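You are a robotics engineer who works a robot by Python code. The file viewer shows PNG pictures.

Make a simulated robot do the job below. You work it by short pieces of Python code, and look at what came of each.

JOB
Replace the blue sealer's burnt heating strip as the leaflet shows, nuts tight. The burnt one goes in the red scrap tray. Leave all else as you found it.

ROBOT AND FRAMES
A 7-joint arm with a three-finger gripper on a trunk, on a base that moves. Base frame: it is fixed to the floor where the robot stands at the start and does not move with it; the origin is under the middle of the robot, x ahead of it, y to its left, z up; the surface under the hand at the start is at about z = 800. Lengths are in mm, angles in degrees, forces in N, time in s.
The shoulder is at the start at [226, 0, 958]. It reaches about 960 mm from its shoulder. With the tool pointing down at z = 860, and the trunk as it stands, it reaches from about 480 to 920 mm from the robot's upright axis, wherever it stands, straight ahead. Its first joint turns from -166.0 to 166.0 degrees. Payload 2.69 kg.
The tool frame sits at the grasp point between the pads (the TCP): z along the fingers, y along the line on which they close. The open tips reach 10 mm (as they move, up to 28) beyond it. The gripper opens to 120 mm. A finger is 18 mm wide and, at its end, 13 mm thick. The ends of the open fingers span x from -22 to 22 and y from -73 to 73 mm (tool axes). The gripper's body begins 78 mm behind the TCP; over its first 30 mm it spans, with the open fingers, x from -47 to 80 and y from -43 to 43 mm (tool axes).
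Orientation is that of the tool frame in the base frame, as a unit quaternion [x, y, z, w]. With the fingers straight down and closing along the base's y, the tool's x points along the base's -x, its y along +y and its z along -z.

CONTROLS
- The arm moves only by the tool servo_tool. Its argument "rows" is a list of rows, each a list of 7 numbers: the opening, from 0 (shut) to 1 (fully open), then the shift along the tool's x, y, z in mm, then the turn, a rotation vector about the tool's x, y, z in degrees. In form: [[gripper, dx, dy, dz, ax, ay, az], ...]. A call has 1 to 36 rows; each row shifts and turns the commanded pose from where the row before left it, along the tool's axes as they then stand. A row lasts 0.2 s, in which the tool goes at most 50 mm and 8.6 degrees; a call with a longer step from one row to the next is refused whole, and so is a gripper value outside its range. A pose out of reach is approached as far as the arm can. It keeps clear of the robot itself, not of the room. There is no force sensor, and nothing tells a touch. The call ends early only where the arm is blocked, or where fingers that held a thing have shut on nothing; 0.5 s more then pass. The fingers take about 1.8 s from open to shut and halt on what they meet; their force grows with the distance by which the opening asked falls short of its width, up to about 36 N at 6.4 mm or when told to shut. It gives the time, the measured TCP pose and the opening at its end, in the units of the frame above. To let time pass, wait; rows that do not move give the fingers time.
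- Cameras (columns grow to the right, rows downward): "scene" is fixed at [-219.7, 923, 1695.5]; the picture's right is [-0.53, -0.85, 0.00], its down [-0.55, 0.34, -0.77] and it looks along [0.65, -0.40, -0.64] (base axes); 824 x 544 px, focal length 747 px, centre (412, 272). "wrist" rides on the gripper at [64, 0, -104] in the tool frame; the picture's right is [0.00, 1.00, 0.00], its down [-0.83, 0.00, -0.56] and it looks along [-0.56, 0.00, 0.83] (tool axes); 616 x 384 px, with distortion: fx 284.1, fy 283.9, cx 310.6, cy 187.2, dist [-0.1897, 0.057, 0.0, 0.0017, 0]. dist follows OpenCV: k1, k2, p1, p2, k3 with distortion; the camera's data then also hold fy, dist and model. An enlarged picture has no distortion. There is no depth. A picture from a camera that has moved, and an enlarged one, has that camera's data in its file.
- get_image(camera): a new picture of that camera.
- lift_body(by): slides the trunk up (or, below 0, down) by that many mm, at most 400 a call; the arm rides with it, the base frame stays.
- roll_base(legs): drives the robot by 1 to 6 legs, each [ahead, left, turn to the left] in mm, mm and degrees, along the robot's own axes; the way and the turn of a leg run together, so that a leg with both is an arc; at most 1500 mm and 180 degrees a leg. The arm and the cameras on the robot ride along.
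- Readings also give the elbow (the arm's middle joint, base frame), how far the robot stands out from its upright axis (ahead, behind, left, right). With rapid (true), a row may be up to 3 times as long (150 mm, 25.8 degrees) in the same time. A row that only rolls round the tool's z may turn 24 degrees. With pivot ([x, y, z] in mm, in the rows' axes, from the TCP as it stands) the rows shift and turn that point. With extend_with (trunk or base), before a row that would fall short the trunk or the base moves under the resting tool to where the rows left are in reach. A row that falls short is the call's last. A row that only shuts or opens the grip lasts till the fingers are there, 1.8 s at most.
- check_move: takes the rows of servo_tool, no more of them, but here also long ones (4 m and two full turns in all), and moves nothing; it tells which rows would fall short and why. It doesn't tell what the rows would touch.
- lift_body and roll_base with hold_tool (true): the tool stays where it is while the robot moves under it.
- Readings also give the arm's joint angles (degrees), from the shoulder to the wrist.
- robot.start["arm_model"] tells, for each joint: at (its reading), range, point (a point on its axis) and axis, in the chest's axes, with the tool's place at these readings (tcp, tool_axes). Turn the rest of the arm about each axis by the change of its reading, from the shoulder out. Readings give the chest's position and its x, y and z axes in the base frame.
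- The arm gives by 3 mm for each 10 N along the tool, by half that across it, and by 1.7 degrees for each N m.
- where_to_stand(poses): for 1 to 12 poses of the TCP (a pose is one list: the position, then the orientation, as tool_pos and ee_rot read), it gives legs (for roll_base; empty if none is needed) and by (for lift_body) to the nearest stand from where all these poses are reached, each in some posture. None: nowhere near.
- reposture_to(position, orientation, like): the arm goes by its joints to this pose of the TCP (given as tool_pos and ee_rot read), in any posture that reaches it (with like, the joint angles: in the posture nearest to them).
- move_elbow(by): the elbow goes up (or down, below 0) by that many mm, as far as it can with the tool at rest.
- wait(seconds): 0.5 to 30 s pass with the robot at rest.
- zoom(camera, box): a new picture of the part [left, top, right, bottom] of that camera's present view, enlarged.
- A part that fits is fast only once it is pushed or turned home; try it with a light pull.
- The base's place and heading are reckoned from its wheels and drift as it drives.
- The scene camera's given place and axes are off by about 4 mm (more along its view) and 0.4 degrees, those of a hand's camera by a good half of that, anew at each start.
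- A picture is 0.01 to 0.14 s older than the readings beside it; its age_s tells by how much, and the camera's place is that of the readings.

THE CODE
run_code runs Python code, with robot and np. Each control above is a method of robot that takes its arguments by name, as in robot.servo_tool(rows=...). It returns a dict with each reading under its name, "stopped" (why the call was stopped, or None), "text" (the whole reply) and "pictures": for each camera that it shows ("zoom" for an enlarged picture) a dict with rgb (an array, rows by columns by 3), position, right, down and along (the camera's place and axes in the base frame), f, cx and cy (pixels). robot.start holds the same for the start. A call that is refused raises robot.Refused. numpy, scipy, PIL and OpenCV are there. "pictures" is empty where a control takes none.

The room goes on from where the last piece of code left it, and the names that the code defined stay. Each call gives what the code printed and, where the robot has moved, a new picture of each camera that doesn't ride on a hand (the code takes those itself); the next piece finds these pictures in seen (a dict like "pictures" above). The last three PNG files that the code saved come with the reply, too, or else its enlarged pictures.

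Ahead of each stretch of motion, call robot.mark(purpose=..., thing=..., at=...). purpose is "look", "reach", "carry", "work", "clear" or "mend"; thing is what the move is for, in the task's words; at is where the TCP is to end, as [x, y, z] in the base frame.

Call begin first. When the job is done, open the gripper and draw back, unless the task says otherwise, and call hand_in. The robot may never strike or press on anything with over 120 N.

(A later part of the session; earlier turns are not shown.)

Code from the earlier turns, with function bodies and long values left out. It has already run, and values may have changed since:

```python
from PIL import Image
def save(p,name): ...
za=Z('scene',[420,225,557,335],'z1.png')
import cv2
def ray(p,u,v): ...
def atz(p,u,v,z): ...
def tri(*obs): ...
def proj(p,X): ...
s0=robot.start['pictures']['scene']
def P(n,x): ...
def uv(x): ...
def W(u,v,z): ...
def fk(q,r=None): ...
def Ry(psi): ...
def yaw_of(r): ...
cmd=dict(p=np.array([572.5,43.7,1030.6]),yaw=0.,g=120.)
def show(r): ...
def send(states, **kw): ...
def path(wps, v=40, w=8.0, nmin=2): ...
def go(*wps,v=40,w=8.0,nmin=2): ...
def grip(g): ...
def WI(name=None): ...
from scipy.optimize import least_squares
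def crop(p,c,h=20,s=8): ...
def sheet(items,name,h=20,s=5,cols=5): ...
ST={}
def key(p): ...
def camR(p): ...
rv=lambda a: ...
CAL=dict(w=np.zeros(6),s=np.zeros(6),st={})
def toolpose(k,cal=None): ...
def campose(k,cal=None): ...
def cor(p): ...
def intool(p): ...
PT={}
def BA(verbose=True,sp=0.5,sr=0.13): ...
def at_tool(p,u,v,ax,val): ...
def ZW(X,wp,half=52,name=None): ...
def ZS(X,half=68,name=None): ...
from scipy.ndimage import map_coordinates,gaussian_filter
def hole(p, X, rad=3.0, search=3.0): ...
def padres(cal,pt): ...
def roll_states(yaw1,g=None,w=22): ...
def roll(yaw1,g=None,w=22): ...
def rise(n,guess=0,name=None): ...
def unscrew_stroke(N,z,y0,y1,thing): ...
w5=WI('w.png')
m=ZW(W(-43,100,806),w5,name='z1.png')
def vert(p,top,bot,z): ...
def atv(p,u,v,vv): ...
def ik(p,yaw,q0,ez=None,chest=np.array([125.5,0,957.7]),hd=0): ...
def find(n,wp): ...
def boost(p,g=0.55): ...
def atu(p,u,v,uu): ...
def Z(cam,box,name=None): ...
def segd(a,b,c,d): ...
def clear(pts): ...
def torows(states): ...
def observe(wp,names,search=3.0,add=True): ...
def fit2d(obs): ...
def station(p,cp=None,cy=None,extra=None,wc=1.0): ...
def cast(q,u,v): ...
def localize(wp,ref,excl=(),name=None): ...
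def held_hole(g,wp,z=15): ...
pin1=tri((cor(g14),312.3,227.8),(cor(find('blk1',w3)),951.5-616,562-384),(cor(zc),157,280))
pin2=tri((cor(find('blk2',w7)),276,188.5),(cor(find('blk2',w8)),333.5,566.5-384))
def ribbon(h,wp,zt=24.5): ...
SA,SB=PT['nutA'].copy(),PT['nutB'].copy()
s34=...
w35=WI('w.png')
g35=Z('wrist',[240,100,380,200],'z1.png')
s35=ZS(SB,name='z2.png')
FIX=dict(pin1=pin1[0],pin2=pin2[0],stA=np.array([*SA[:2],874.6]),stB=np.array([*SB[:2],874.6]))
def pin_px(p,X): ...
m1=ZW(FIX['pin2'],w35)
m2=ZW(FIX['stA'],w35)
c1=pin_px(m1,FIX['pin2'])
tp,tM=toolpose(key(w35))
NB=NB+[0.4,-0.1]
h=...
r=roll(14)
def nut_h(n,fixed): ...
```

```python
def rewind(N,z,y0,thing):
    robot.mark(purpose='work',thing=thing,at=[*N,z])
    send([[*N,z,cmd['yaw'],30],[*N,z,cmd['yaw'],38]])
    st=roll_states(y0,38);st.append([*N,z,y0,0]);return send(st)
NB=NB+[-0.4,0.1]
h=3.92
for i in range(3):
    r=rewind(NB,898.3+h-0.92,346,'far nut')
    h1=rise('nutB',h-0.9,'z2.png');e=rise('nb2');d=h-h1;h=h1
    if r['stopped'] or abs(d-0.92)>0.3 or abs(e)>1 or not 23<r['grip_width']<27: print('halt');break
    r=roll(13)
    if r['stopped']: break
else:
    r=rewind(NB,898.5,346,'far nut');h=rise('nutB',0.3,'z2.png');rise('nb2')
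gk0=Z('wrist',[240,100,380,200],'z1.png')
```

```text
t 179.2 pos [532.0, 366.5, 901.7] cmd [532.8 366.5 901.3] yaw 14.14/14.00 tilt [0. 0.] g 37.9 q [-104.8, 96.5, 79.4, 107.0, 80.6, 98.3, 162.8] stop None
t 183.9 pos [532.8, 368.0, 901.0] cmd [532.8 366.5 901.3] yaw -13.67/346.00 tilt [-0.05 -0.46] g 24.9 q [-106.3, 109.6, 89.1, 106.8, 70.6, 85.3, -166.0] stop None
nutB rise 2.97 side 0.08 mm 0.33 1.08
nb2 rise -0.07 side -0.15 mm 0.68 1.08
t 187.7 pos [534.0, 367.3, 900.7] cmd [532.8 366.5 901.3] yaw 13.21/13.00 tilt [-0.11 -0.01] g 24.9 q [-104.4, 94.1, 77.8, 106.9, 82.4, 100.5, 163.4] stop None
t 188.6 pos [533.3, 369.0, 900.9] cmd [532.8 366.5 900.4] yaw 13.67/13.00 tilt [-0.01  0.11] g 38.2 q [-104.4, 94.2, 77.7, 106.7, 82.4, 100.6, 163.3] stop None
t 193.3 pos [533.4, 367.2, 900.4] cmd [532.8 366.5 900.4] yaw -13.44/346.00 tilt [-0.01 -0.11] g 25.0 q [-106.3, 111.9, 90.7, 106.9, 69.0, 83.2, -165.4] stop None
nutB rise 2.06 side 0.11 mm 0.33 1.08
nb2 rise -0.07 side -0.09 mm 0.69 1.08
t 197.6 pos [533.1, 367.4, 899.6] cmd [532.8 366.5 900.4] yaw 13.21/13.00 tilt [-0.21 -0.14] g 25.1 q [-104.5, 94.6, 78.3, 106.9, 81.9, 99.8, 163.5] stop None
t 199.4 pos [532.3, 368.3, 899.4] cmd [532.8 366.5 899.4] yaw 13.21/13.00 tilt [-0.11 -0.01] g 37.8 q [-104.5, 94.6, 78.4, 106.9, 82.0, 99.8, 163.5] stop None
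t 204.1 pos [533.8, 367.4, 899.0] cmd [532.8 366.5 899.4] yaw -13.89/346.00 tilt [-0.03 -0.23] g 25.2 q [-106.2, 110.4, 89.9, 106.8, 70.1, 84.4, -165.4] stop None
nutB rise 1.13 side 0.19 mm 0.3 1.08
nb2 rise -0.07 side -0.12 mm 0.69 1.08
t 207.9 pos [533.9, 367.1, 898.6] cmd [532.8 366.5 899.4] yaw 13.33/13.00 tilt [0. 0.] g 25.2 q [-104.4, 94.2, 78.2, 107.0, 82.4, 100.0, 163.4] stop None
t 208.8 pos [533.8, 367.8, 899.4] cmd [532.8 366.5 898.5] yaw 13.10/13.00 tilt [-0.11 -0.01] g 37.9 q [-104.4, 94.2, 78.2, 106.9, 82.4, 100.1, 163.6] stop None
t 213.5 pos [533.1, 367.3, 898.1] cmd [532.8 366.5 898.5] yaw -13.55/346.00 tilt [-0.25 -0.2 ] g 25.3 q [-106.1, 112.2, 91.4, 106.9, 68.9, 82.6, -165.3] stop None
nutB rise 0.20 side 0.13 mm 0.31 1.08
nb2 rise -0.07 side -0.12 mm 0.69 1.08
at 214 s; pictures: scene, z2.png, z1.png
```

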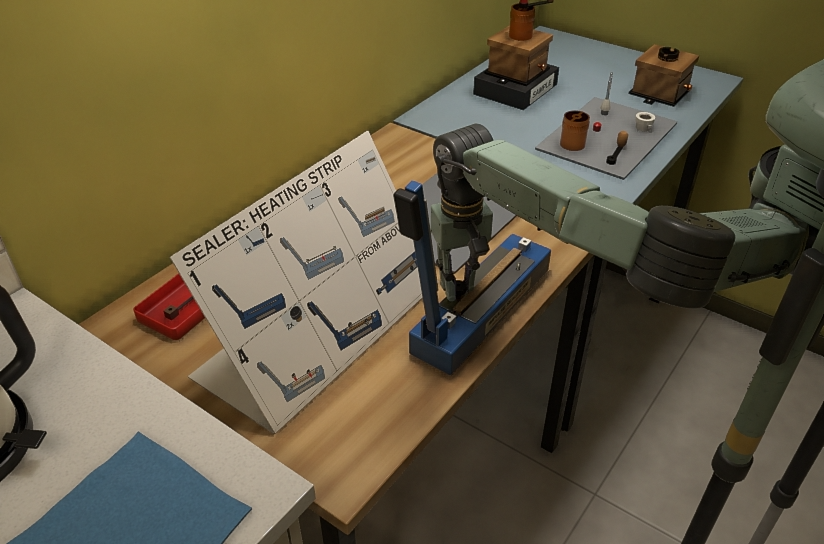

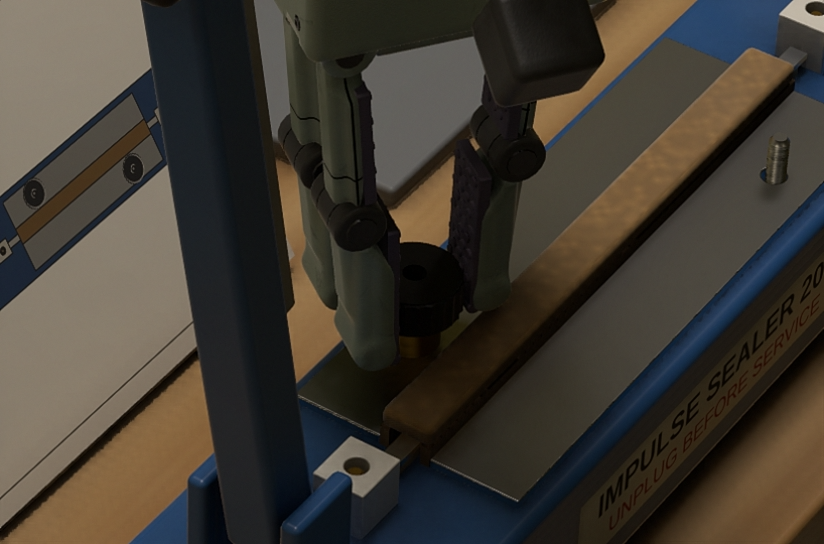

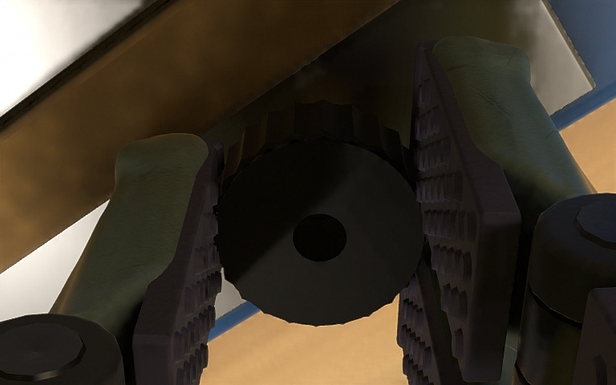

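```python
def knurl(g,dbg=None):
    q=intool(g);ST['tmp']=None
    G=np.log(gaussian_filter(g['rgb'].astype(float).sum(2),0.7)+20)
    a=np.linspace(0,2*np.pi,48,endpoint=False);best=None
    ring=np.c_[np.cos(a),np.sin(a),0*a]
    def S(P_): 
        d=P_-q['position'];z=d@q['along'];return map_coordinates(G,[q['cy']+q['f']*(d@q['down'])/z,q['cx']+q['f']*(d@q['right'])/z],order=1)
    for x in np.arange(-1.5,2.6,0.1):
        for y in np.arange(-1,2,0.1):
            c=np.array([x,y,14.4]);s=(S(c+ring*3.5)-S(c+ring*3.0)).mean()
            if best is None or s>best[0]:best=(s,c)
    c=best[1];out=[]
    for a0,dz in ((180,1.0),(0,11.5)):
        t=np.radians(np.linspace(a0-37.5,a0+37.5,150,endpoint=False))
        sig=sum(S(c+np.c_[np.cos(t)*rr,np.sin(t)*rr,dz+0*t]) for rr in np.arange(12.4,13.7,0.1));sig=sig-gaussian_filter(sig,18)
        z=(sig*np.exp(-24j*t)).mean();out.append((round(np.degrees(np.angle(z))/24,1),round(abs(z),2)))
    return out
def sealer_shift():
    p=ZS(W(170,-10,850));a=cv2.cvtColor(p['rgb'],cv2.COLOR_RGB2GRAY).astype(np.float32)
    c=proj(cor(p),W(180,-40,857)).astype(int);a=np.log(a[c[1]-40:c[1]+88,c[0]-64:c[0]+64]+10)
    global SREF
    if SREF is None: SREF=a
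    return np.round(np.array(cv2.phaseCorrelate(SREF.copy(),a.copy(),cv2.createHanningWindow((128,128),cv2.CV_32F))[0])/3.6,2)
SREF=None
print(knurl(gk0),sealer_shift())
robot.mark(purpose='work',thing='far nut',at=[*NB,898.5])
r=roll(346-104,w=20)
gk1=Z('wrist',[240,100,380,200],'z1.png');print(knurl(gk1),sealer_shift())
r=roll(346-114,w=10)
gk2=Z('wrist',[240,100,380,200],'z2.png');print(knurl(gk2),sealer_shift())
```

```text
[(np.float64(5.5), np.float64(0.14)), (np.float64(6.9), np.float64(0.42))] [-0. -0.]
t 215.3 pos [532.0, 367.9, 898.3] cmd [532.8 366.5 898.5] yaw -117.48/242.00 tilt [-0.2  -0.12] g 25.3 q [-105.8, 102.5, 84.4, 107.0, 76.3, 91.9, -64.3] stop None
[(np.float64(-0.7), np.float64(0.08)), (np.float64(-2.2), np.float64(0.4))] [-0.04  0.  ]
t 216.1 pos [531.9, 368.1, 898.3] cmd [532.8 366.5 898.5] yaw -126.87/232.00 tilt [-0.41 -0.21] g 25.3 q [-105.7, 101.8, 83.9, 106.9, 76.7, 92.7, -54.8] stop None
[(np.float64(4.3), np.float64(0.04)), (np.float64(-2.2), np.float64(0.7))] [0.   0.02]
at 216 s; pictures: scene, z1.png, z2.png
```

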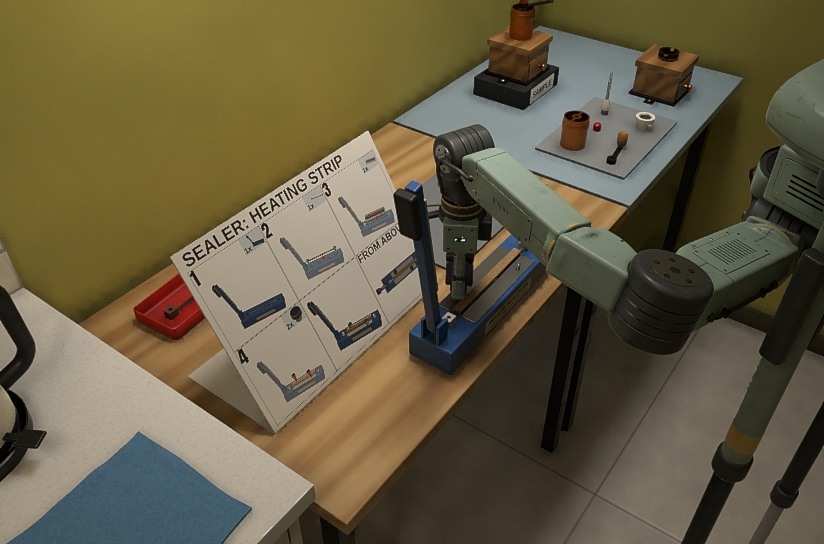

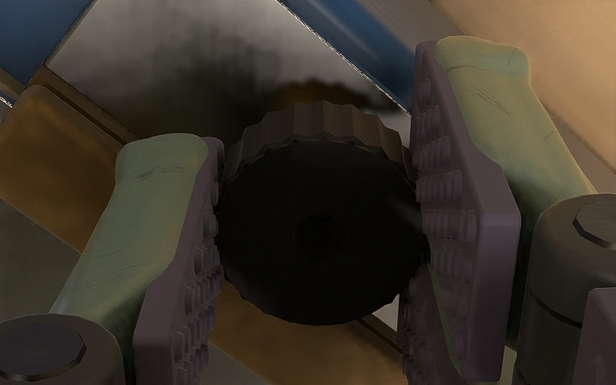

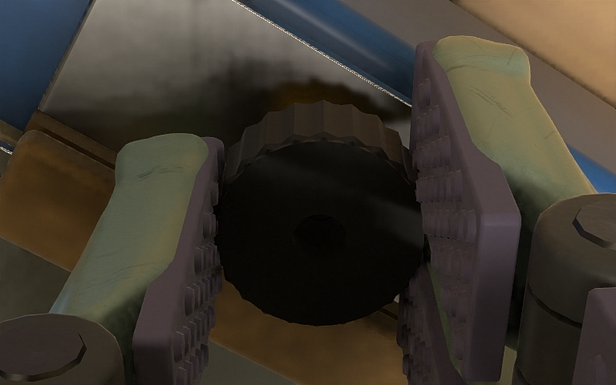

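```python
def teeth(g):
    # phase (px) of the knurl along the knob's upper outline in the picture
    G=np.log(gaussian_filter(g['rgb'].astype(float),(0.7,0.7,0))+8);E=np.abs(np.gradient(G,axis=0)).sum(2)
    xs=np.arange(272,372);best=None
    for y0 in np.arange(96,112,0.5):
        for ph in np.arange(307,335,0.5):
            an=np.arcsin((xs-320)/103.);a0=np.arcsin((ph-320)/103.);fr=((an-a0)/np.radians(15))%1
            ys=y0+103*(1-np.cos(an))+3.2*np.sin(np.pi*fr)**0.8
            s=np.sqrt(map_coordinates(E,[ys,xs],order=1)).mean()
            if best is None or s>best[0]:best=(s,ph,y0)
    return best[1],best[2],round(best[0],2)
print(teeth(gk0),teeth(gk1),teeth(gk2))
def tighten(step=7,nmax=8,prev=None):
    global r
    ims=[]
    for i in range(nmax):
        r=send([[*cmd['p'],cmd['yaw']-step,0]])
        g=Z('wrist',[240,100,380,200]);t_=teeth(g);s=sealer_shift();ims.append(boost(g)[85:165,215:430])
        d=(t_[0]-prev+13.5)%27-13.5;prev=t_[0];print(t_,s,'slip px',d)
        if abs(d)>6 or np.abs(s).max()>0.5 or r['stopped']: break
    Image.fromarray(cv2.resize(np.vstack(ims),None,fx=2,fy=2,interpolation=cv2.INTER_CUBIC)).save('z1.png');return prev
if abs(teeth(gk1)[0]-teeth(gk2)[0])<3 and abs(teeth(gk0)[0]-teeth(gk2)[0])<4:
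    ph=tighten(prev=teeth(gk2)[0])
```

```text
(np.float64(323.0), np.float64(99.0), np.float64(0.55)) (np.float64(323.5), np.float64(99.0), np.float64(0.71)) (np.float64(323.0), np.float64(99.0), np.float64(0.8))
t 216.8 pos [532.0, 368.3, 898.3] cmd [532.8 366.5 898.5] yaw -134.10/225.00 tilt [-0.48 -0.33] g 25.3 q [-105.6, 101.3, 83.6, 106.7, 76.9, 93.2, -47.8] stop None
(np.float64(323.0), np.float64(99.0), np.float64(0.86)) [-0.01  0.01] slip px 0.0
t 217.3 pos [531.5, 368.3, 897.3] cmd [532.8 366.5 898.5] yaw -140.95/218.00 tilt [-0.43 -0.52] g 25.3 q [-105.5, 100.8, 83.2, 106.6, 77.2, 93.6, -40.8] stop None
(np.float64(321.5), np.float64(100.0), np.float64(0.9)) [-0.01  0.02] slip px -1.5
t 217.8 pos [531.9, 368.4, 897.3] cmd [532.8 366.5 898.5] yaw -147.73/211.00 tilt [-0.44 -0.13] g 24.9 q [-105.4, 100.5, 83.0, 106.8, 77.8, 94.0, -34.4] stop None
(np.float64(318.0), np.float64(103.0), np.float64(0.95)) [ 0.   -0.01] slip px -3.5
t 218.3 pos [533.7, 368.0, 898.0] cmd [532.8 366.5 898.5] yaw -154.93/204.00 tilt [-0.45 -0.1 ] g 25.5 q [-105.3, 100.0, 82.6, 106.7, 78.1, 94.4, -27.2] stop None
(np.float64(314.0), np.float64(106.0), np.float64(0.96)) [ 0. -0.] slip px -4.0
t 218.8 pos [533.7, 367.8, 898.1] cmd [532.8 366.5 898.5] yaw -161.81/197.00 tilt [-0.08 -0.24] g 25.5 q [-105.4, 99.5, 82.2, 106.7, 78.3, 94.7, -20.2] stop None
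(np.float64(328.0), np.float64(106.0), np.float64(0.89)) [0.01 0.01] slip px -13.0
at 219 s; pictures: scene, z1.png
```

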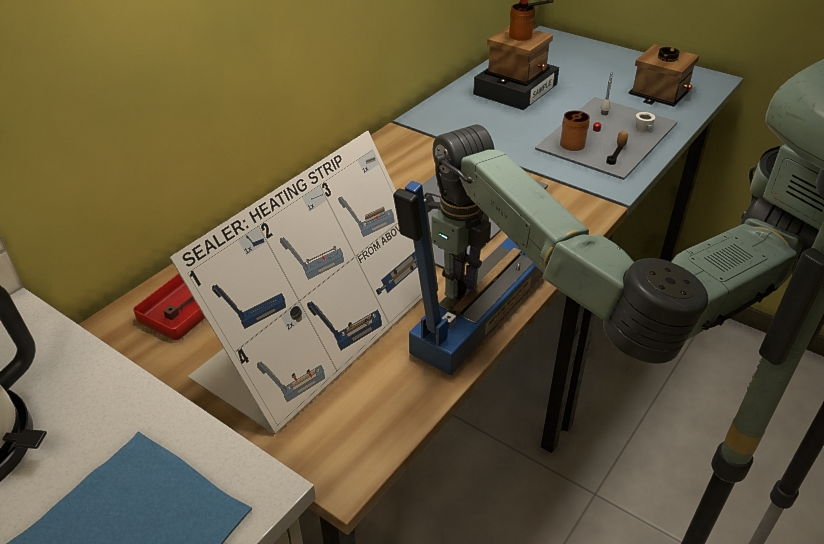

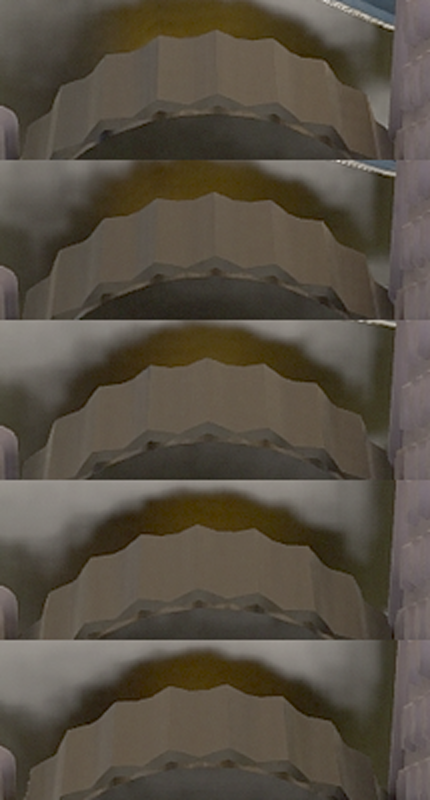

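```python
robot.mark(purpose='clear',thing='far nut',at=list(cmd['p']))
grip(38)
KA=np.array([*PT['pA'][:2],848.7])+[-0.3,0.8,0]
robot.mark(purpose='reach',thing='near nut',at=list(KA))
p0=cmd['p'].copy()
r=go([*p0[:2],920,198,38],[*W(-90,125,928),207,38],[*KA[:2],874,216,38],[*KA,216,38],v=30,w=8.4)
w37=WI('w.png');station(w37,extra=r)
g37=Z('wrist',[240,100,380,200],'z3.png');hh=held_hole(g37,w37,14.4);print(hh)
s37=ZS(W(0,0,865),name='z2.png');rise('nutB')
```

```text
t 219.5 pos [532.5, 368.3, 898.3] cmd [532.8 366.5 898.5] yaw -162.51/197.00 tilt [-0.1  -0.13] g 38.1 q [-105.3, 99.5, 82.1, 106.6, 78.3, 94.9, -19.7] stop None
t 223.0 pos [811.3, 182.2, 850.3] cmd [811.4 180.4 848.7] yaw -143.75/216.00 tilt [-0.18 -0.18] g 38.1 q [-56.1, 99.2, 93.5, 76.9, 80.0, 88.7, -56.3] stop None
station meas-cmd [-1.92 -0.45  1.93] [-0.24  0.18  0.14]
(array([ 1.59,  0.28, 14.4 ]), 0.24, 1.04)
nutB rise -0.07 side 0.22 mm 0.7 1.04
at 223 s; pictures: scene, w.png, z3.png, z2.png
```

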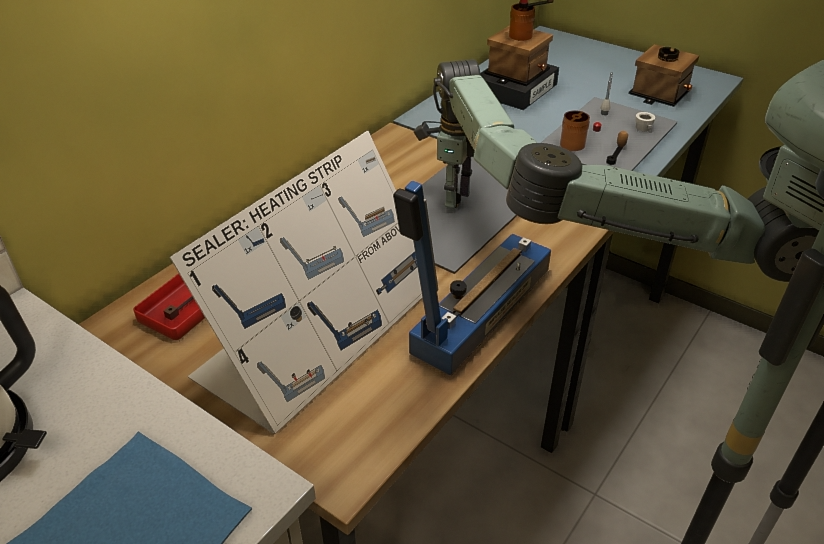

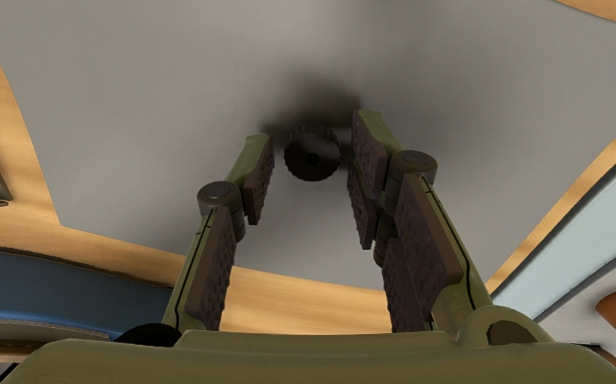

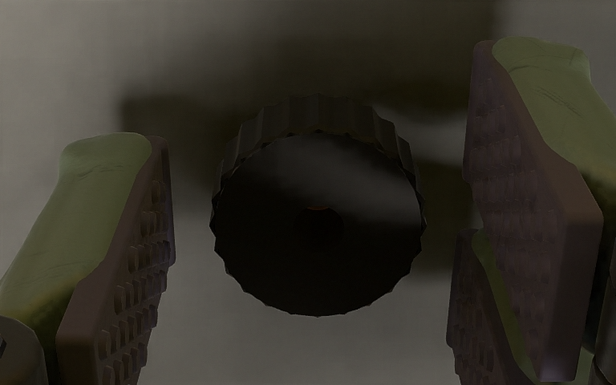

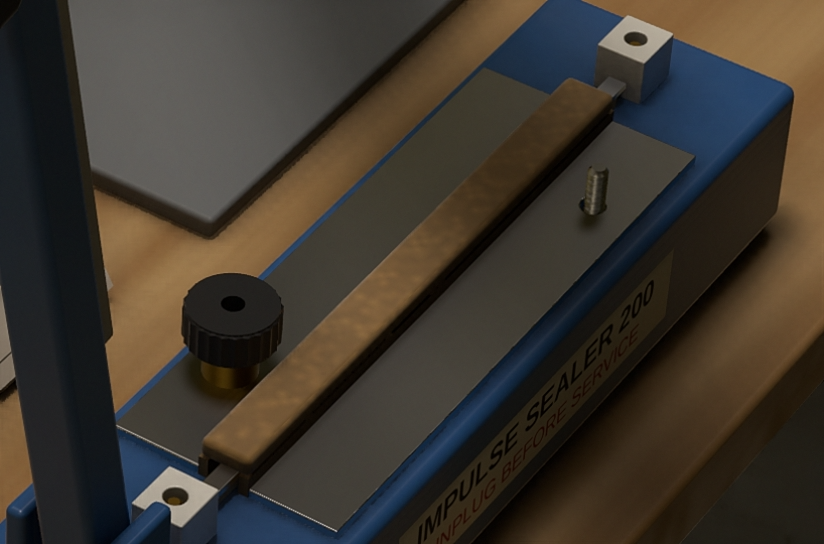

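```python
K=cmd['p']+Ry(cmd['yaw'])@[0.5,0,1.3]
r=send([[*K,cmd['yaw'],30],[*K,cmd['yaw'],0]])
NA=np.array([*SA[:2]])+[0.2,-0.2]
robot.mark(purpose='carry',thing='near nut',at=[*NA,902.5])
if 23<r['grip_width']<27:
    r=go([*K[:2],872,219,0],[*W(-145,105,935),268,0],[*W(-68,-10,934),316,0],[*NA,918,324,0],v=26,w=8.4)
w38=WI('w.png');station(w38,extra=r)
g38=Z('wrist',[240,100,380,200]);hh=held_hole(g38,w38,14.4);print(hh)
s38=ZS(SA,name='z2.png');rise('nutA',19)
o38=observe(w38,['nb1','nutB'],add=False)
tp,tM=toolpose(key(w38));print(tp,tp+tM@hh[0]-SA)
```

```text
t 223.9 pos [812.9, 183.4, 849.2] cmd [811.8 180.7 847.4] yaw -143.75/216.00 tilt [-0.18 -0.18] g 25.1 q [-56.1, 99.1, 93.6, 76.7, 80.1, 88.7, -56.2] stop None
t 227.8 pos [537.3, 238.6, 919.3] cmd [534.5 237.3 918. ] yaw -35.75/324.00 tilt [-0.04 -0.11] g 25.1 q [-104.3, 112.0, 81.4, 123.4, 66.9, 84.8, -163.6] stop None
station meas-cmd [1.29 0.35 1.69] [-0.08  0.07  0.05]
(array([ 0.06,  0.56, 14.4 ]), 0.7, 1)
nutA rise 22.17 side 1.01 mm 0.52 1.08
nb1 [313.41 182.26] 0.7 1.04 shift [-1.08  1.08  0.  ]
nutB out of view
[535.29 237.33 919.  ] [ 1.22  0.27 20.33]
at 228 s; pictures: scene, w.png, z2.png, z3.png
```

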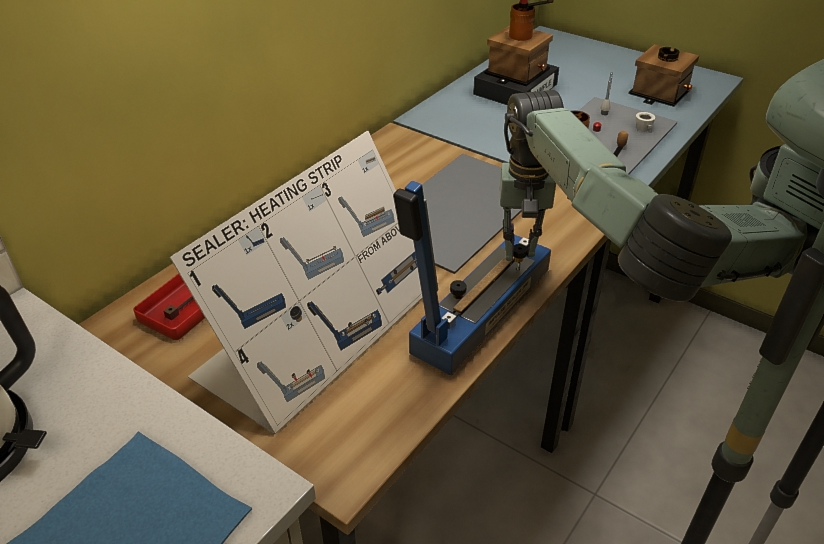

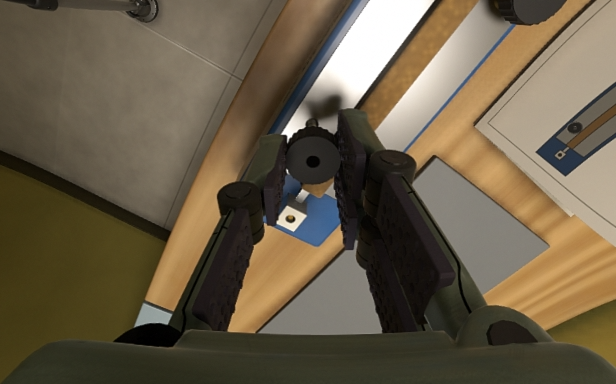

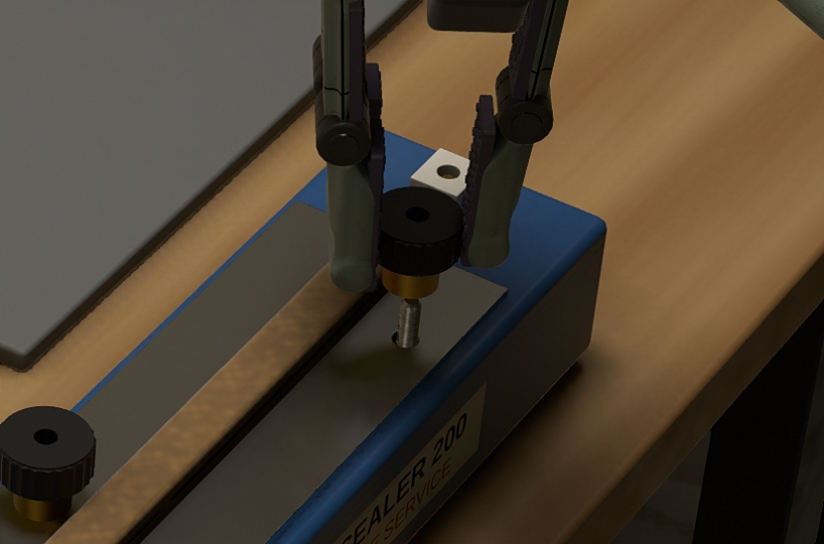

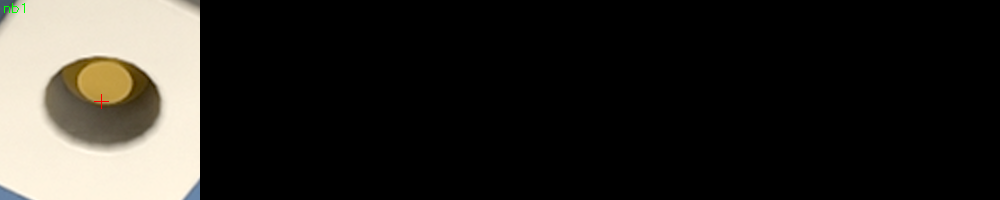

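```python
k=key(w38)
mB=ZW(SB+[0,0,-10],w38);mS=ZW(SA-[0,0,20],w38,name='z1.png');mM=ZW(W(-41,97,810),w38,name='z2.png')
tp,tM=localize(w38,w5,[(280,0,470,125),(480,0,616,40)],'z3.png')
ob=observe(w38,['nb1'],add=False)
print(tp+tM@hh[0]-SA)
c,s,_=hole(s38,SA+[0,0,22],3.15)
for z in (19.5,20.3,21,22): print(z,atz(cor(s38),*c,SA[2]+z)-SA)
print('stud base px',proj(cor(mS),[*SA[:2],860]),'mat corner',proj(cor(mM),atz(cor(m),297,203,809.5)))
tp,tM=localize(w38,w5,[(280,0,470,125),(480,0,616,40)],'z3.png')
```

```text
localize n 30 inl 15 med 2.01 [ 0.5  -0.64  0.87  0.07 -0.   -0.  ]
tool uv [-61.34 -21.76 919.86] -cmd [ 1.25 -0.65  1.86] rot [ 0.    0.03 -0.03]
nb1 [313.32 191.  ] 0.7 1.04 shift [-0.05 -0.    0.  ]
[ 1.72 -0.36 21.2 ]
19.5 [ 2.97 -1.45 19.5 ]
20.3 [ 2.21 -0.76 20.3 ]
21 [ 1.54 -0.15 21.  ]
22 [ 0.58  0.73 22.  ]
stud base px [315.62 174.47] mat corner [285.04 186.89]
localize n 30 inl 15 med 0.48 [ 0.46 -0.67  0.7   0.12 -0.01 -0.02]
tool uv [-61.35 -21.81 919.7 ] -cmd [ 1.21 -0.67  1.7 ] rot [ 0.06  0.02 -0.05]
at 228 s; pictures: z1.png, z2.png, z3.png
```

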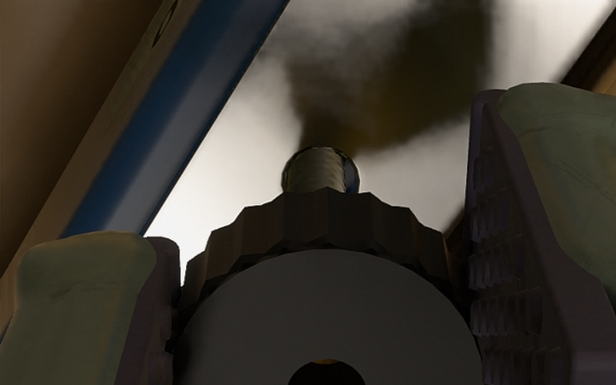

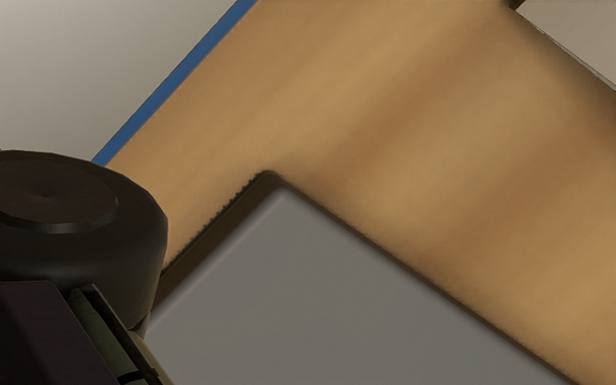

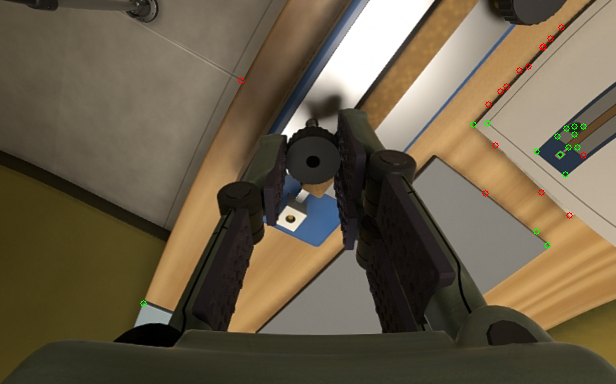

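```python
cmd['p']=cmd['p']+[0,0,1.5]
NA=NA+[-1.7,0.3]
robot.mark(purpose='carry',thing='near nut',at=[*NA,900.5])
r=send([[*NA,z,324,0] for z in (918,916)])
p=ZS(SA,name='z1.png');c,s,_=hole(p,SA+[0,0,17.5],3.15);e=atz(cor(p),*c,SA[2]+17.5)-SA;print(e,s)
if np.linalg.norm(e[:2])<0.8:
    r=send([[*NA,z,324,0] for z in (914,911.5,908.5,906)])
    h=rise('nutA',7.5,'z1.png')
    if h<9.5:
        r=send([[*NA,z,324,0] for z in (903.5,901.5,900.3)])
        h=rise('nutA',3.5,'z2.png')
```

```text
t 228.5 pos [533.7, 237.2, 915.4] cmd [532.8 237.6 916. ] yaw -35.75/324.00 tilt [-0.04 -0.11] g 25.1 q [-104.7, 111.8, 81.8, 123.9, 67.4, 84.4, -163.5] stop None
[-0.97  0.34 17.5 ] 0.53
at 229 s; pictures: scene, z1.png
```

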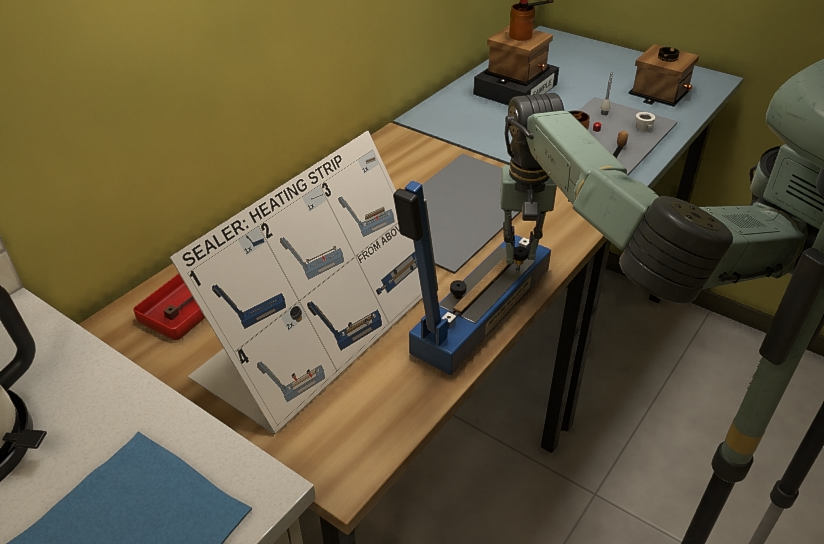

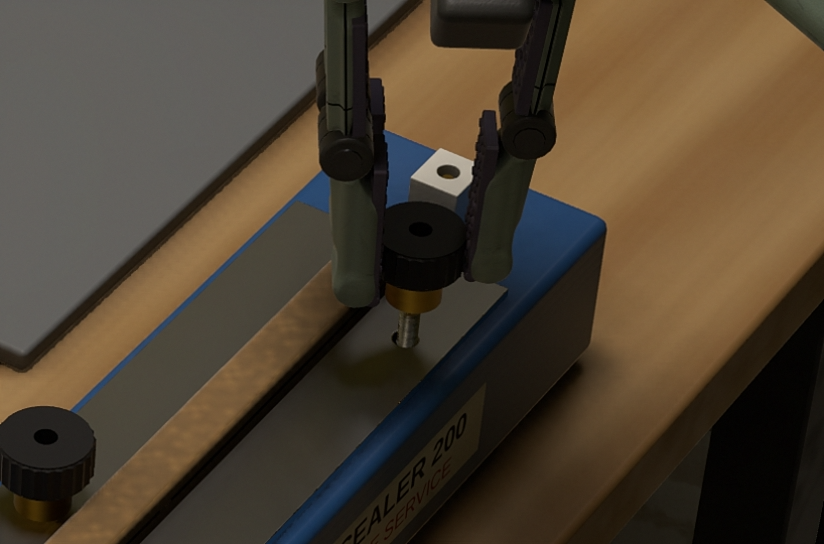

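```python
w39=WI();station(w39,extra=r)
tp,tM=localize(w39,w38,[(280,0,470,125)])
e=tp+tM@hh[0]-SA;e2=atz(cor(p),*c,SA[2]+e[2])-SA;print(e,e2)
observe(w39,['nb1'],add=False)
if np.linalg.norm((e-e2)[:2])<0.6 and np.linalg.norm(e[:2])<1.3:
    NA=NA-0.8*(e+e2)[:2]/2
    r=send([[*NA,z,324,0] for z in (915,913.3,911,908.5,906)])
    h=rise('nutA',7.5,'z1.png')
    if h<9.5:
        r=send([[*NA,z,324,0] for z in (903.5,901.5,900.3)])
        h=rise('nutA',3.5,'z2.png')
```

```text
station meas-cmd [ 0.1  -0.74 -1.45] [-0.08  0.11  0.03]
localize n 35 inl 19 med 0.34 [ 0.29  0.54  0.31  0.1  -0.08 -0.04]
tool uv [-59.74 -24.3  915.63] -cmd [ 0.   -0.39 -0.37] rot [ 0.04 -0.03 -0.07]
[-1.21  0.21 16.97] [-0.46 -0.12 16.97]
nb1 [315.45 188.81] 0.7 1.04 shift [-0.41  0.05  0.  ]
at 229 s; pictures: z3.png
```

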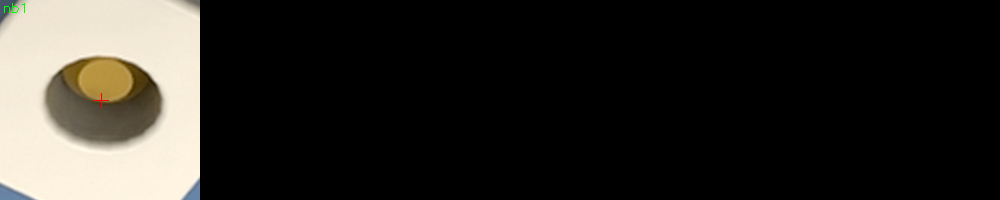

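```python
NA=NA+[0.5,-0.05]
r=send([[*NA,z,324,0] for z in (915.2,913.5,911,908.5,906)])
h=rise('nutA',7.5,'z1.png')
if h<9.5:
    r=send([[*NA,z,324,0] for z in (903.5,901.7,900.7)])
    h=rise('nutA',3.5,'z2.png')
```

```text
t 229.8 pos [534.8, 237.6, 905.6] cmd [533.3 237.6 906. ] yaw -35.75/324.00 tilt [-0.04 -0.11] g 25.1 q [-104.4, 111.3, 83.0, 124.4, 68.4, 83.6, -163.9] stop None
nutA rise 7.25 side -0.44 mm 0.56 1.08
t 230.6 pos [533.8, 238.9, 903.1] cmd [533.3 237.6 900.7] yaw -35.75/324.00 tilt [0. 0.] g 25.1 q [-104.4, 111.2, 83.4, 124.5, 68.9, 83.3, -164.0] stop None
nutA rise 3.98 side -0.09 mm 0.58 1.08
at 231 s; pictures: scene, z1.png, z2.png
```

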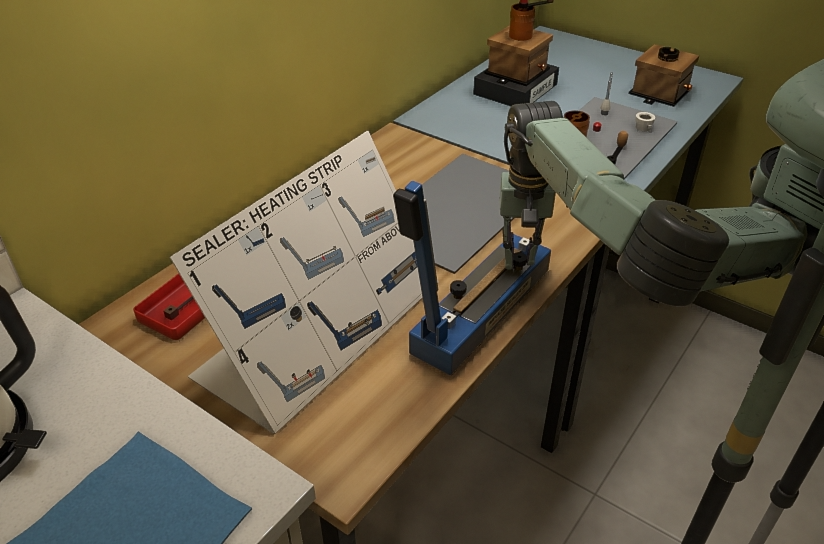

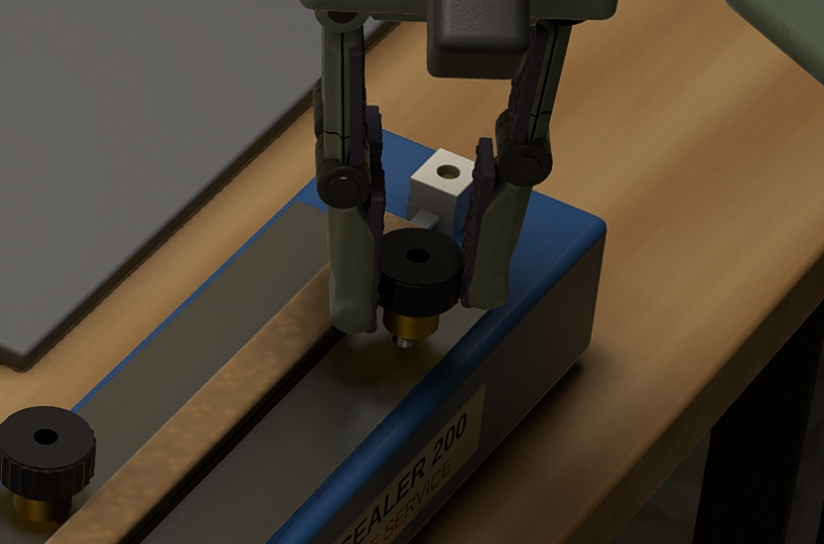

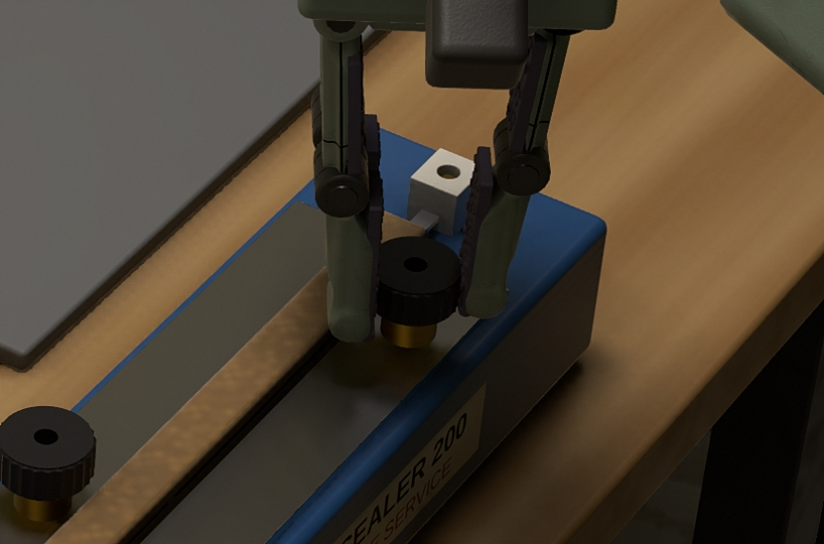

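```python
robot.mark(purpose='work',thing='near nut',at=[*NA,900.7])
r=roll(-8)
NA=NA+[0.3,0.4]
h=3.98
for i in range(3):
    if r['stopped']: break
    r=rewind(NA,898.3+h-0.92,324,'near nut')
    h1=rise('nutA',h-0.9,'z2.png');e=rise('nb2');d=h-h1;h=h1
    if r['stopped'] or abs(d-0.92)>0.3 or abs(e)>1 or not 23<r['grip_width']<27: print('halt');break
    r=roll(-9)
else:
    r=rewind(NA,898.5,324,'near nut');h=rise('nutA',0.3,'z2.png');rise('nb2')
gk0=Z('wrist',[240,100,380,200],'z1.png');print(teeth(gk0),sealer_shift())
```

```text
t 234.4 pos [534.6, 237.8, 901.7] cmd [533.3 237.6 900.7] yaw -7.45/-8.00 tilt [-0.12 -0.11] g 25.1 q [-101.2, 95.2, 75.5, 124.5, 77.3, 98.9, 163.0] stop None
t 235.3 pos [534.7, 239.6, 901.7] cmd [533.6 238.  901.4] yaw -7.57/-8.00 tilt [-0.12 -0.11] g 37.7 q [-101.3, 95.0, 75.6, 124.4, 77.4, 99.0, 163.2] stop None
t 240.0 pos [535.0, 238.9, 901.8] cmd [533.6 238.  901.4] yaw -35.53/324.00 tilt [-0.28 -0.51] g 25.1 q [-104.3, 110.8, 83.5, 124.2, 68.7, 83.6, -164.1] stop None
nutA rise 3.08 side -0.07 mm 0.58 1.08
nb2 rise 0.04 side -0.09 mm 0.7 1.04
t 243.8 pos [533.9, 238.8, 900.1] cmd [533.6 238.  901.4] yaw -8.83/-9.00 tilt [-0.24 -0.1 ] g 25.1 q [-101.0, 94.5, 75.5, 124.4, 77.7, 99.5, 164.2] stop None
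t 244.7 pos [533.8, 239.2, 900.2] cmd [533.6 238.  900.5] yaw -8.60/-9.00 tilt [-0.35 -0.09] g 37.9 q [-101.1, 94.6, 75.5, 124.4, 77.8, 99.5, 163.9] stop None
t 249.4 pos [534.1, 239.0, 900.1] cmd [533.6 238.  900.5] yaw -35.86/324.00 tilt [-0.14 -0.44] g 25.2 q [-104.1, 110.1, 83.5, 124.4, 69.4, 83.9, -164.1] stop None
nutA rise 2.10 side -0.11 mm 0.58 1.08
nb2 rise 0.04 side -0.09 mm 0.7 1.04
t 253.2 pos [535.4, 238.5, 899.4] cmd [533.6 238.  900.5] yaw -8.95/-9.00 tilt [-0.24 -0.1 ] g 25.2 q [-101.0, 94.4, 75.6, 124.5, 78.0, 99.4, 164.2] stop None
t 254.1 pos [535.1, 239.5, 899.7] cmd [533.6 238.  899.5] yaw -8.72/-9.00 tilt [-0.22  0.13] g 37.8 q [-101.0, 94.4, 75.6, 124.4, 78.1, 99.4, 164.0] stop None
t 258.8 pos [534.1, 238.8, 899.5] cmd [533.6 238.  899.5] yaw -35.75/324.00 tilt [-0.14 -0.07] g 25.4 q [-104.2, 110.2, 83.4, 124.6, 69.5, 83.8, -164.2] stop None
nutA rise 1.20 side -0.11 mm 0.59 1.08
nb2 rise 0.04 side -0.06 mm 0.7 1.04
t 262.6 pos [534.1, 238.8, 898.6] cmd [533.6 238.  899.5] yaw -8.83/-9.00 tilt [-0.24 -0.1 ] g 25.4 q [-101.1, 94.6, 75.9, 124.6, 77.9, 99.1, 164.3] stop None
t 263.5 pos [535.5, 239.2, 898.2] cmd [533.6 238.  898.5] yaw -8.72/-9.00 tilt [-0.23  0.02] g 38.0 q [-100.9, 94.6, 76.1, 124.4, 78.1, 99.0, 164.1] stop None
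t 268.2 pos [534.4, 238.3, 898.7] cmd [533.6 238.  898.5] yaw -35.75/324.00 tilt [-0.14 -0.07] g 24.7 q [-104.0, 110.2, 83.6, 124.5, 69.6, 83.9, -164.4] stop None
nutA rise 0.26 side -0.11 mm 0.58 1.08
nb2 rise 0.04 side -0.09 mm 0.7 1.04
(np.float64(315.0), np.float64(100.5), np.float64(0.51)) [ 0.01 -0.01]
at 268 s; pictures: scene, z2.png, z1.png
```

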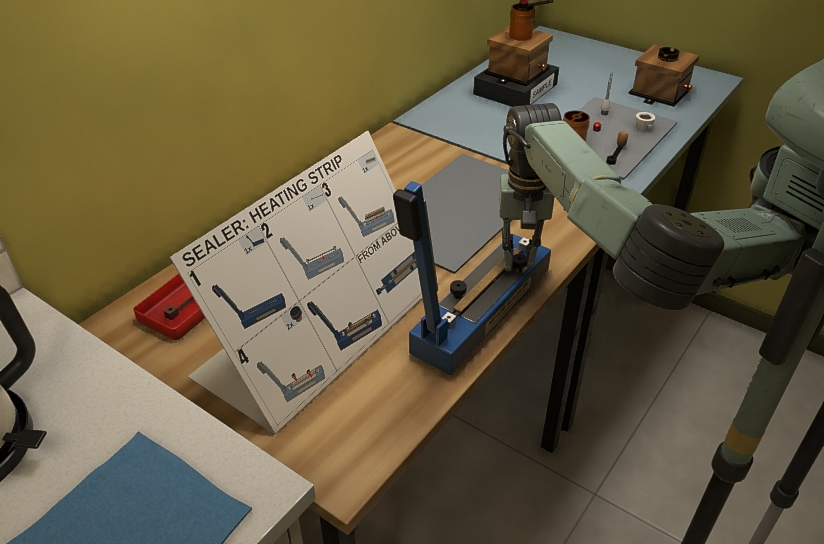

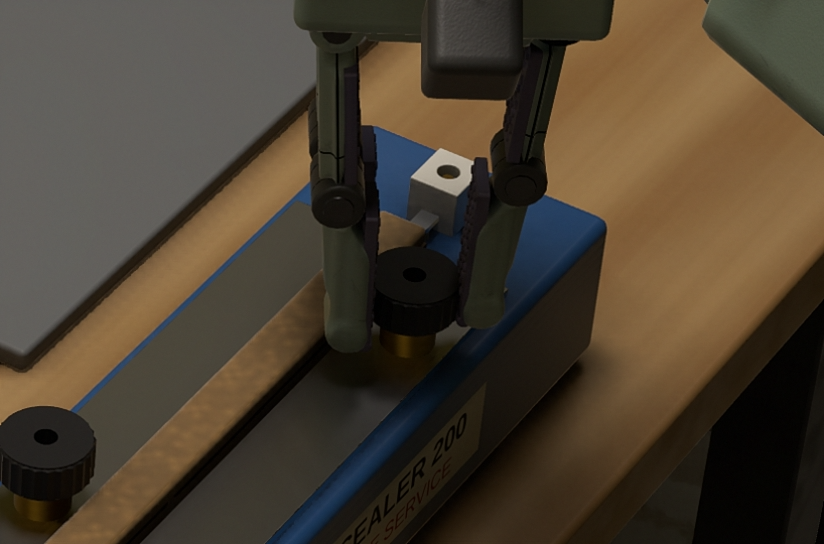

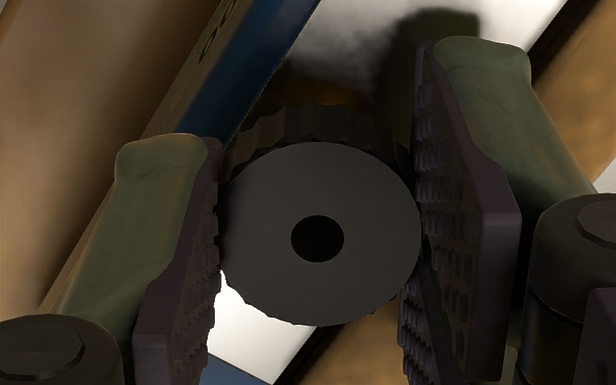

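```python
robot.mark(purpose='work',thing='near nut',at=[*NA,898.5])
r=roll(324-142,w=18)
gk1=Z('wrist',[240,100,380,200],'z2.png');t1=teeth(gk1);s=sealer_shift();print(t1,s)
if np.abs(s).max()<0.5: tighten(prev=t1[0],nmax=4)
gk2=Z('wrist',[240,100,380,200],'z3.png')
```

```text
t 270.7 pos [535.1, 238.9, 898.0] cmd [533.6 238.  898.5] yaw -176.91/182.00 tilt [-0.22 -0.24] g 24.7 q [-101.4, 96.0, 76.6, 124.3, 77.2, 97.7, -27.2] stop None
(np.float64(311.0), np.float64(104.5), np.float64(0.8)) [ 0.01 -0.01]
t 271.2 pos [535.4, 238.9, 898.0] cmd [533.6 238.  898.5] yaw 176.33/175.00 tilt [ 0. -0.] g 25.3 q [-101.4, 95.4, 76.3, 124.5, 77.5, 98.0, -20.4] stop None
(np.float64(331.0), np.float64(108.0), np.float64(0.7)) [ 0.01 -0.03] slip px -7.0
at 271 s; pictures: scene, z2.png, z1.png, z3.png
```

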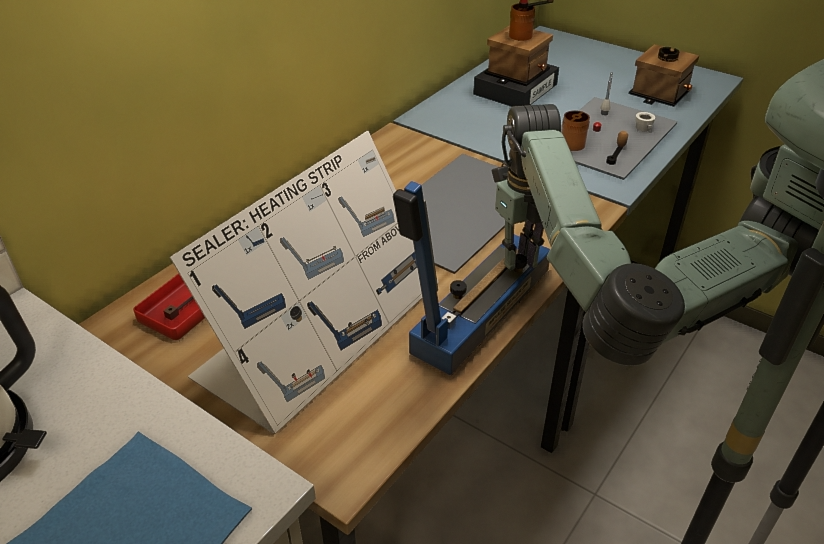

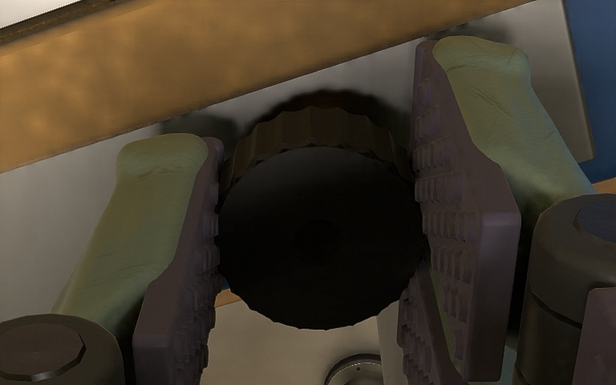

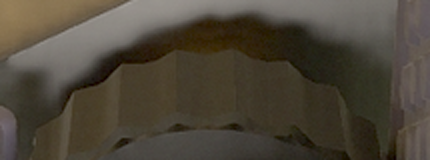

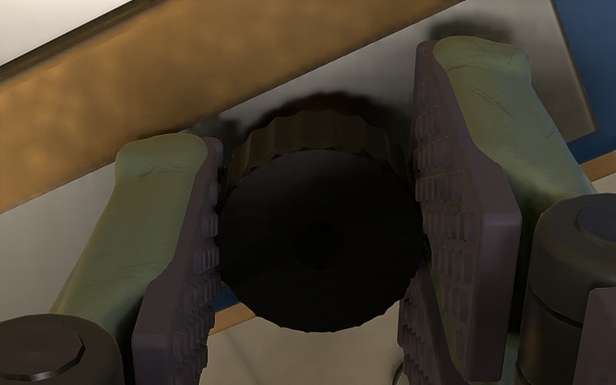

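```python
robot.mark(purpose='work',thing='near nut',at=[*NA,898.5])
tighten(prev=331.,nmax=1)
```

```text
t 271.8 pos [534.7, 239.6, 897.2] cmd [533.6 238.  898.5] yaw 168.98/168.00 tilt [ 0. -0.] g 24.9 q [-101.4, 94.8, 76.0, 124.6, 77.9, 98.6, -13.4] stop None
(np.float64(319.0), np.float64(100.5), np.float64(0.63)) [ 0.01 -0.02] slip px -12.0
at 272 s; pictures: scene, z1.png
```

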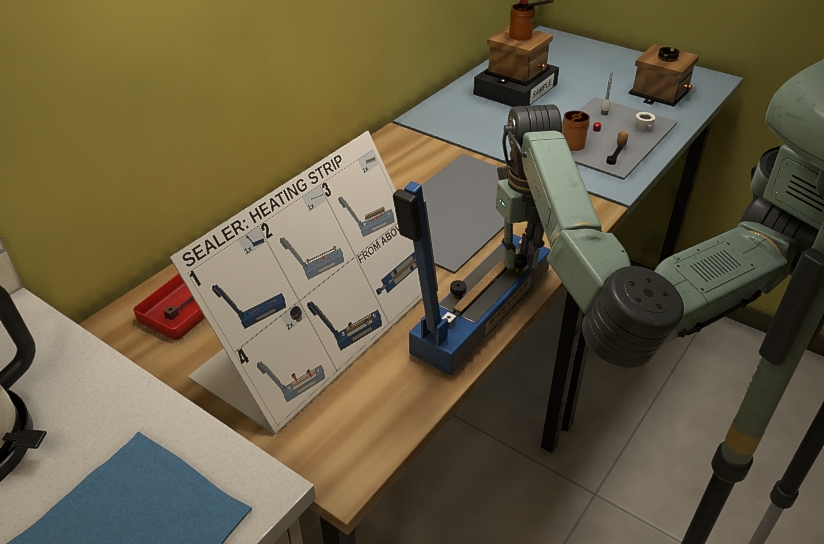

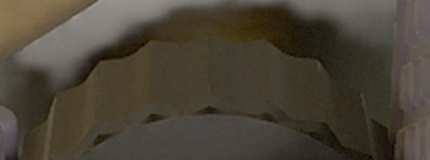

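```python
robot.mark(purpose='clear',thing='near nut',at=[570,90,1050])
grip(42)
r=go([*NA,930,168,55],[570,90,1050,168,120],v=35)
f1_=Z('scene',[420,225,557,335],'z1.png')
rise('nutA');rise('nutB');rise('nb1');rise('nb2');print(sealer_shift())
for n in ('nutA','nutB'): print(n,hole(za,PT[n],3.15)[0],hole(f1_,PT[n],3.15)[0])
sN=robot.get_image(camera='scene')['pictures']['scene']
a=s0['rgb'].astype(float);b=sN['rgb'].astype(float)
Image.fromarray(np.clip(np.abs(a-b*np.median(a/(b+1e-3)))*4,0,255).astype(np.uint8)).save('z2.png')
WI('w.png');
```

```text
t 272.5 pos [534.9, 239.4, 897.2] cmd [533.6 238.  898.5] yaw 168.41/168.00 tilt [ 0.1  -0.13] g 41.9 q [-101.4, 94.8, 75.9, 124.6, 78.0, 98.6, -12.9] stop None
t 274.8 pos [572.5, 89.9, 1050.6] cmd [ 570.   90. 1050.] yaw 168.29/168.00 tilt [-0.22  0.14] g 119.3 q [-82.9, 113.8, 61.1, 117.9, 54.7, 101.7, -33.1] stop None
nutA rise -0.06 side 0.01 mm 0.7 1.08
nutB rise -0.03 side 0.16 mm 0.7 1.04
nb1 rise 0.09 side 0.06 mm 0.67 1.08
nb2 rise -0.11 side 0.02 mm 0.7 1.08
[-0.01  0.  ]
nutA [564.35 165.76] [564.55 165.86]
nutB [263.32 297.48] [262.62 297.48]
at 275 s; pictures: scene, z1.png, z2.png, w.png
```

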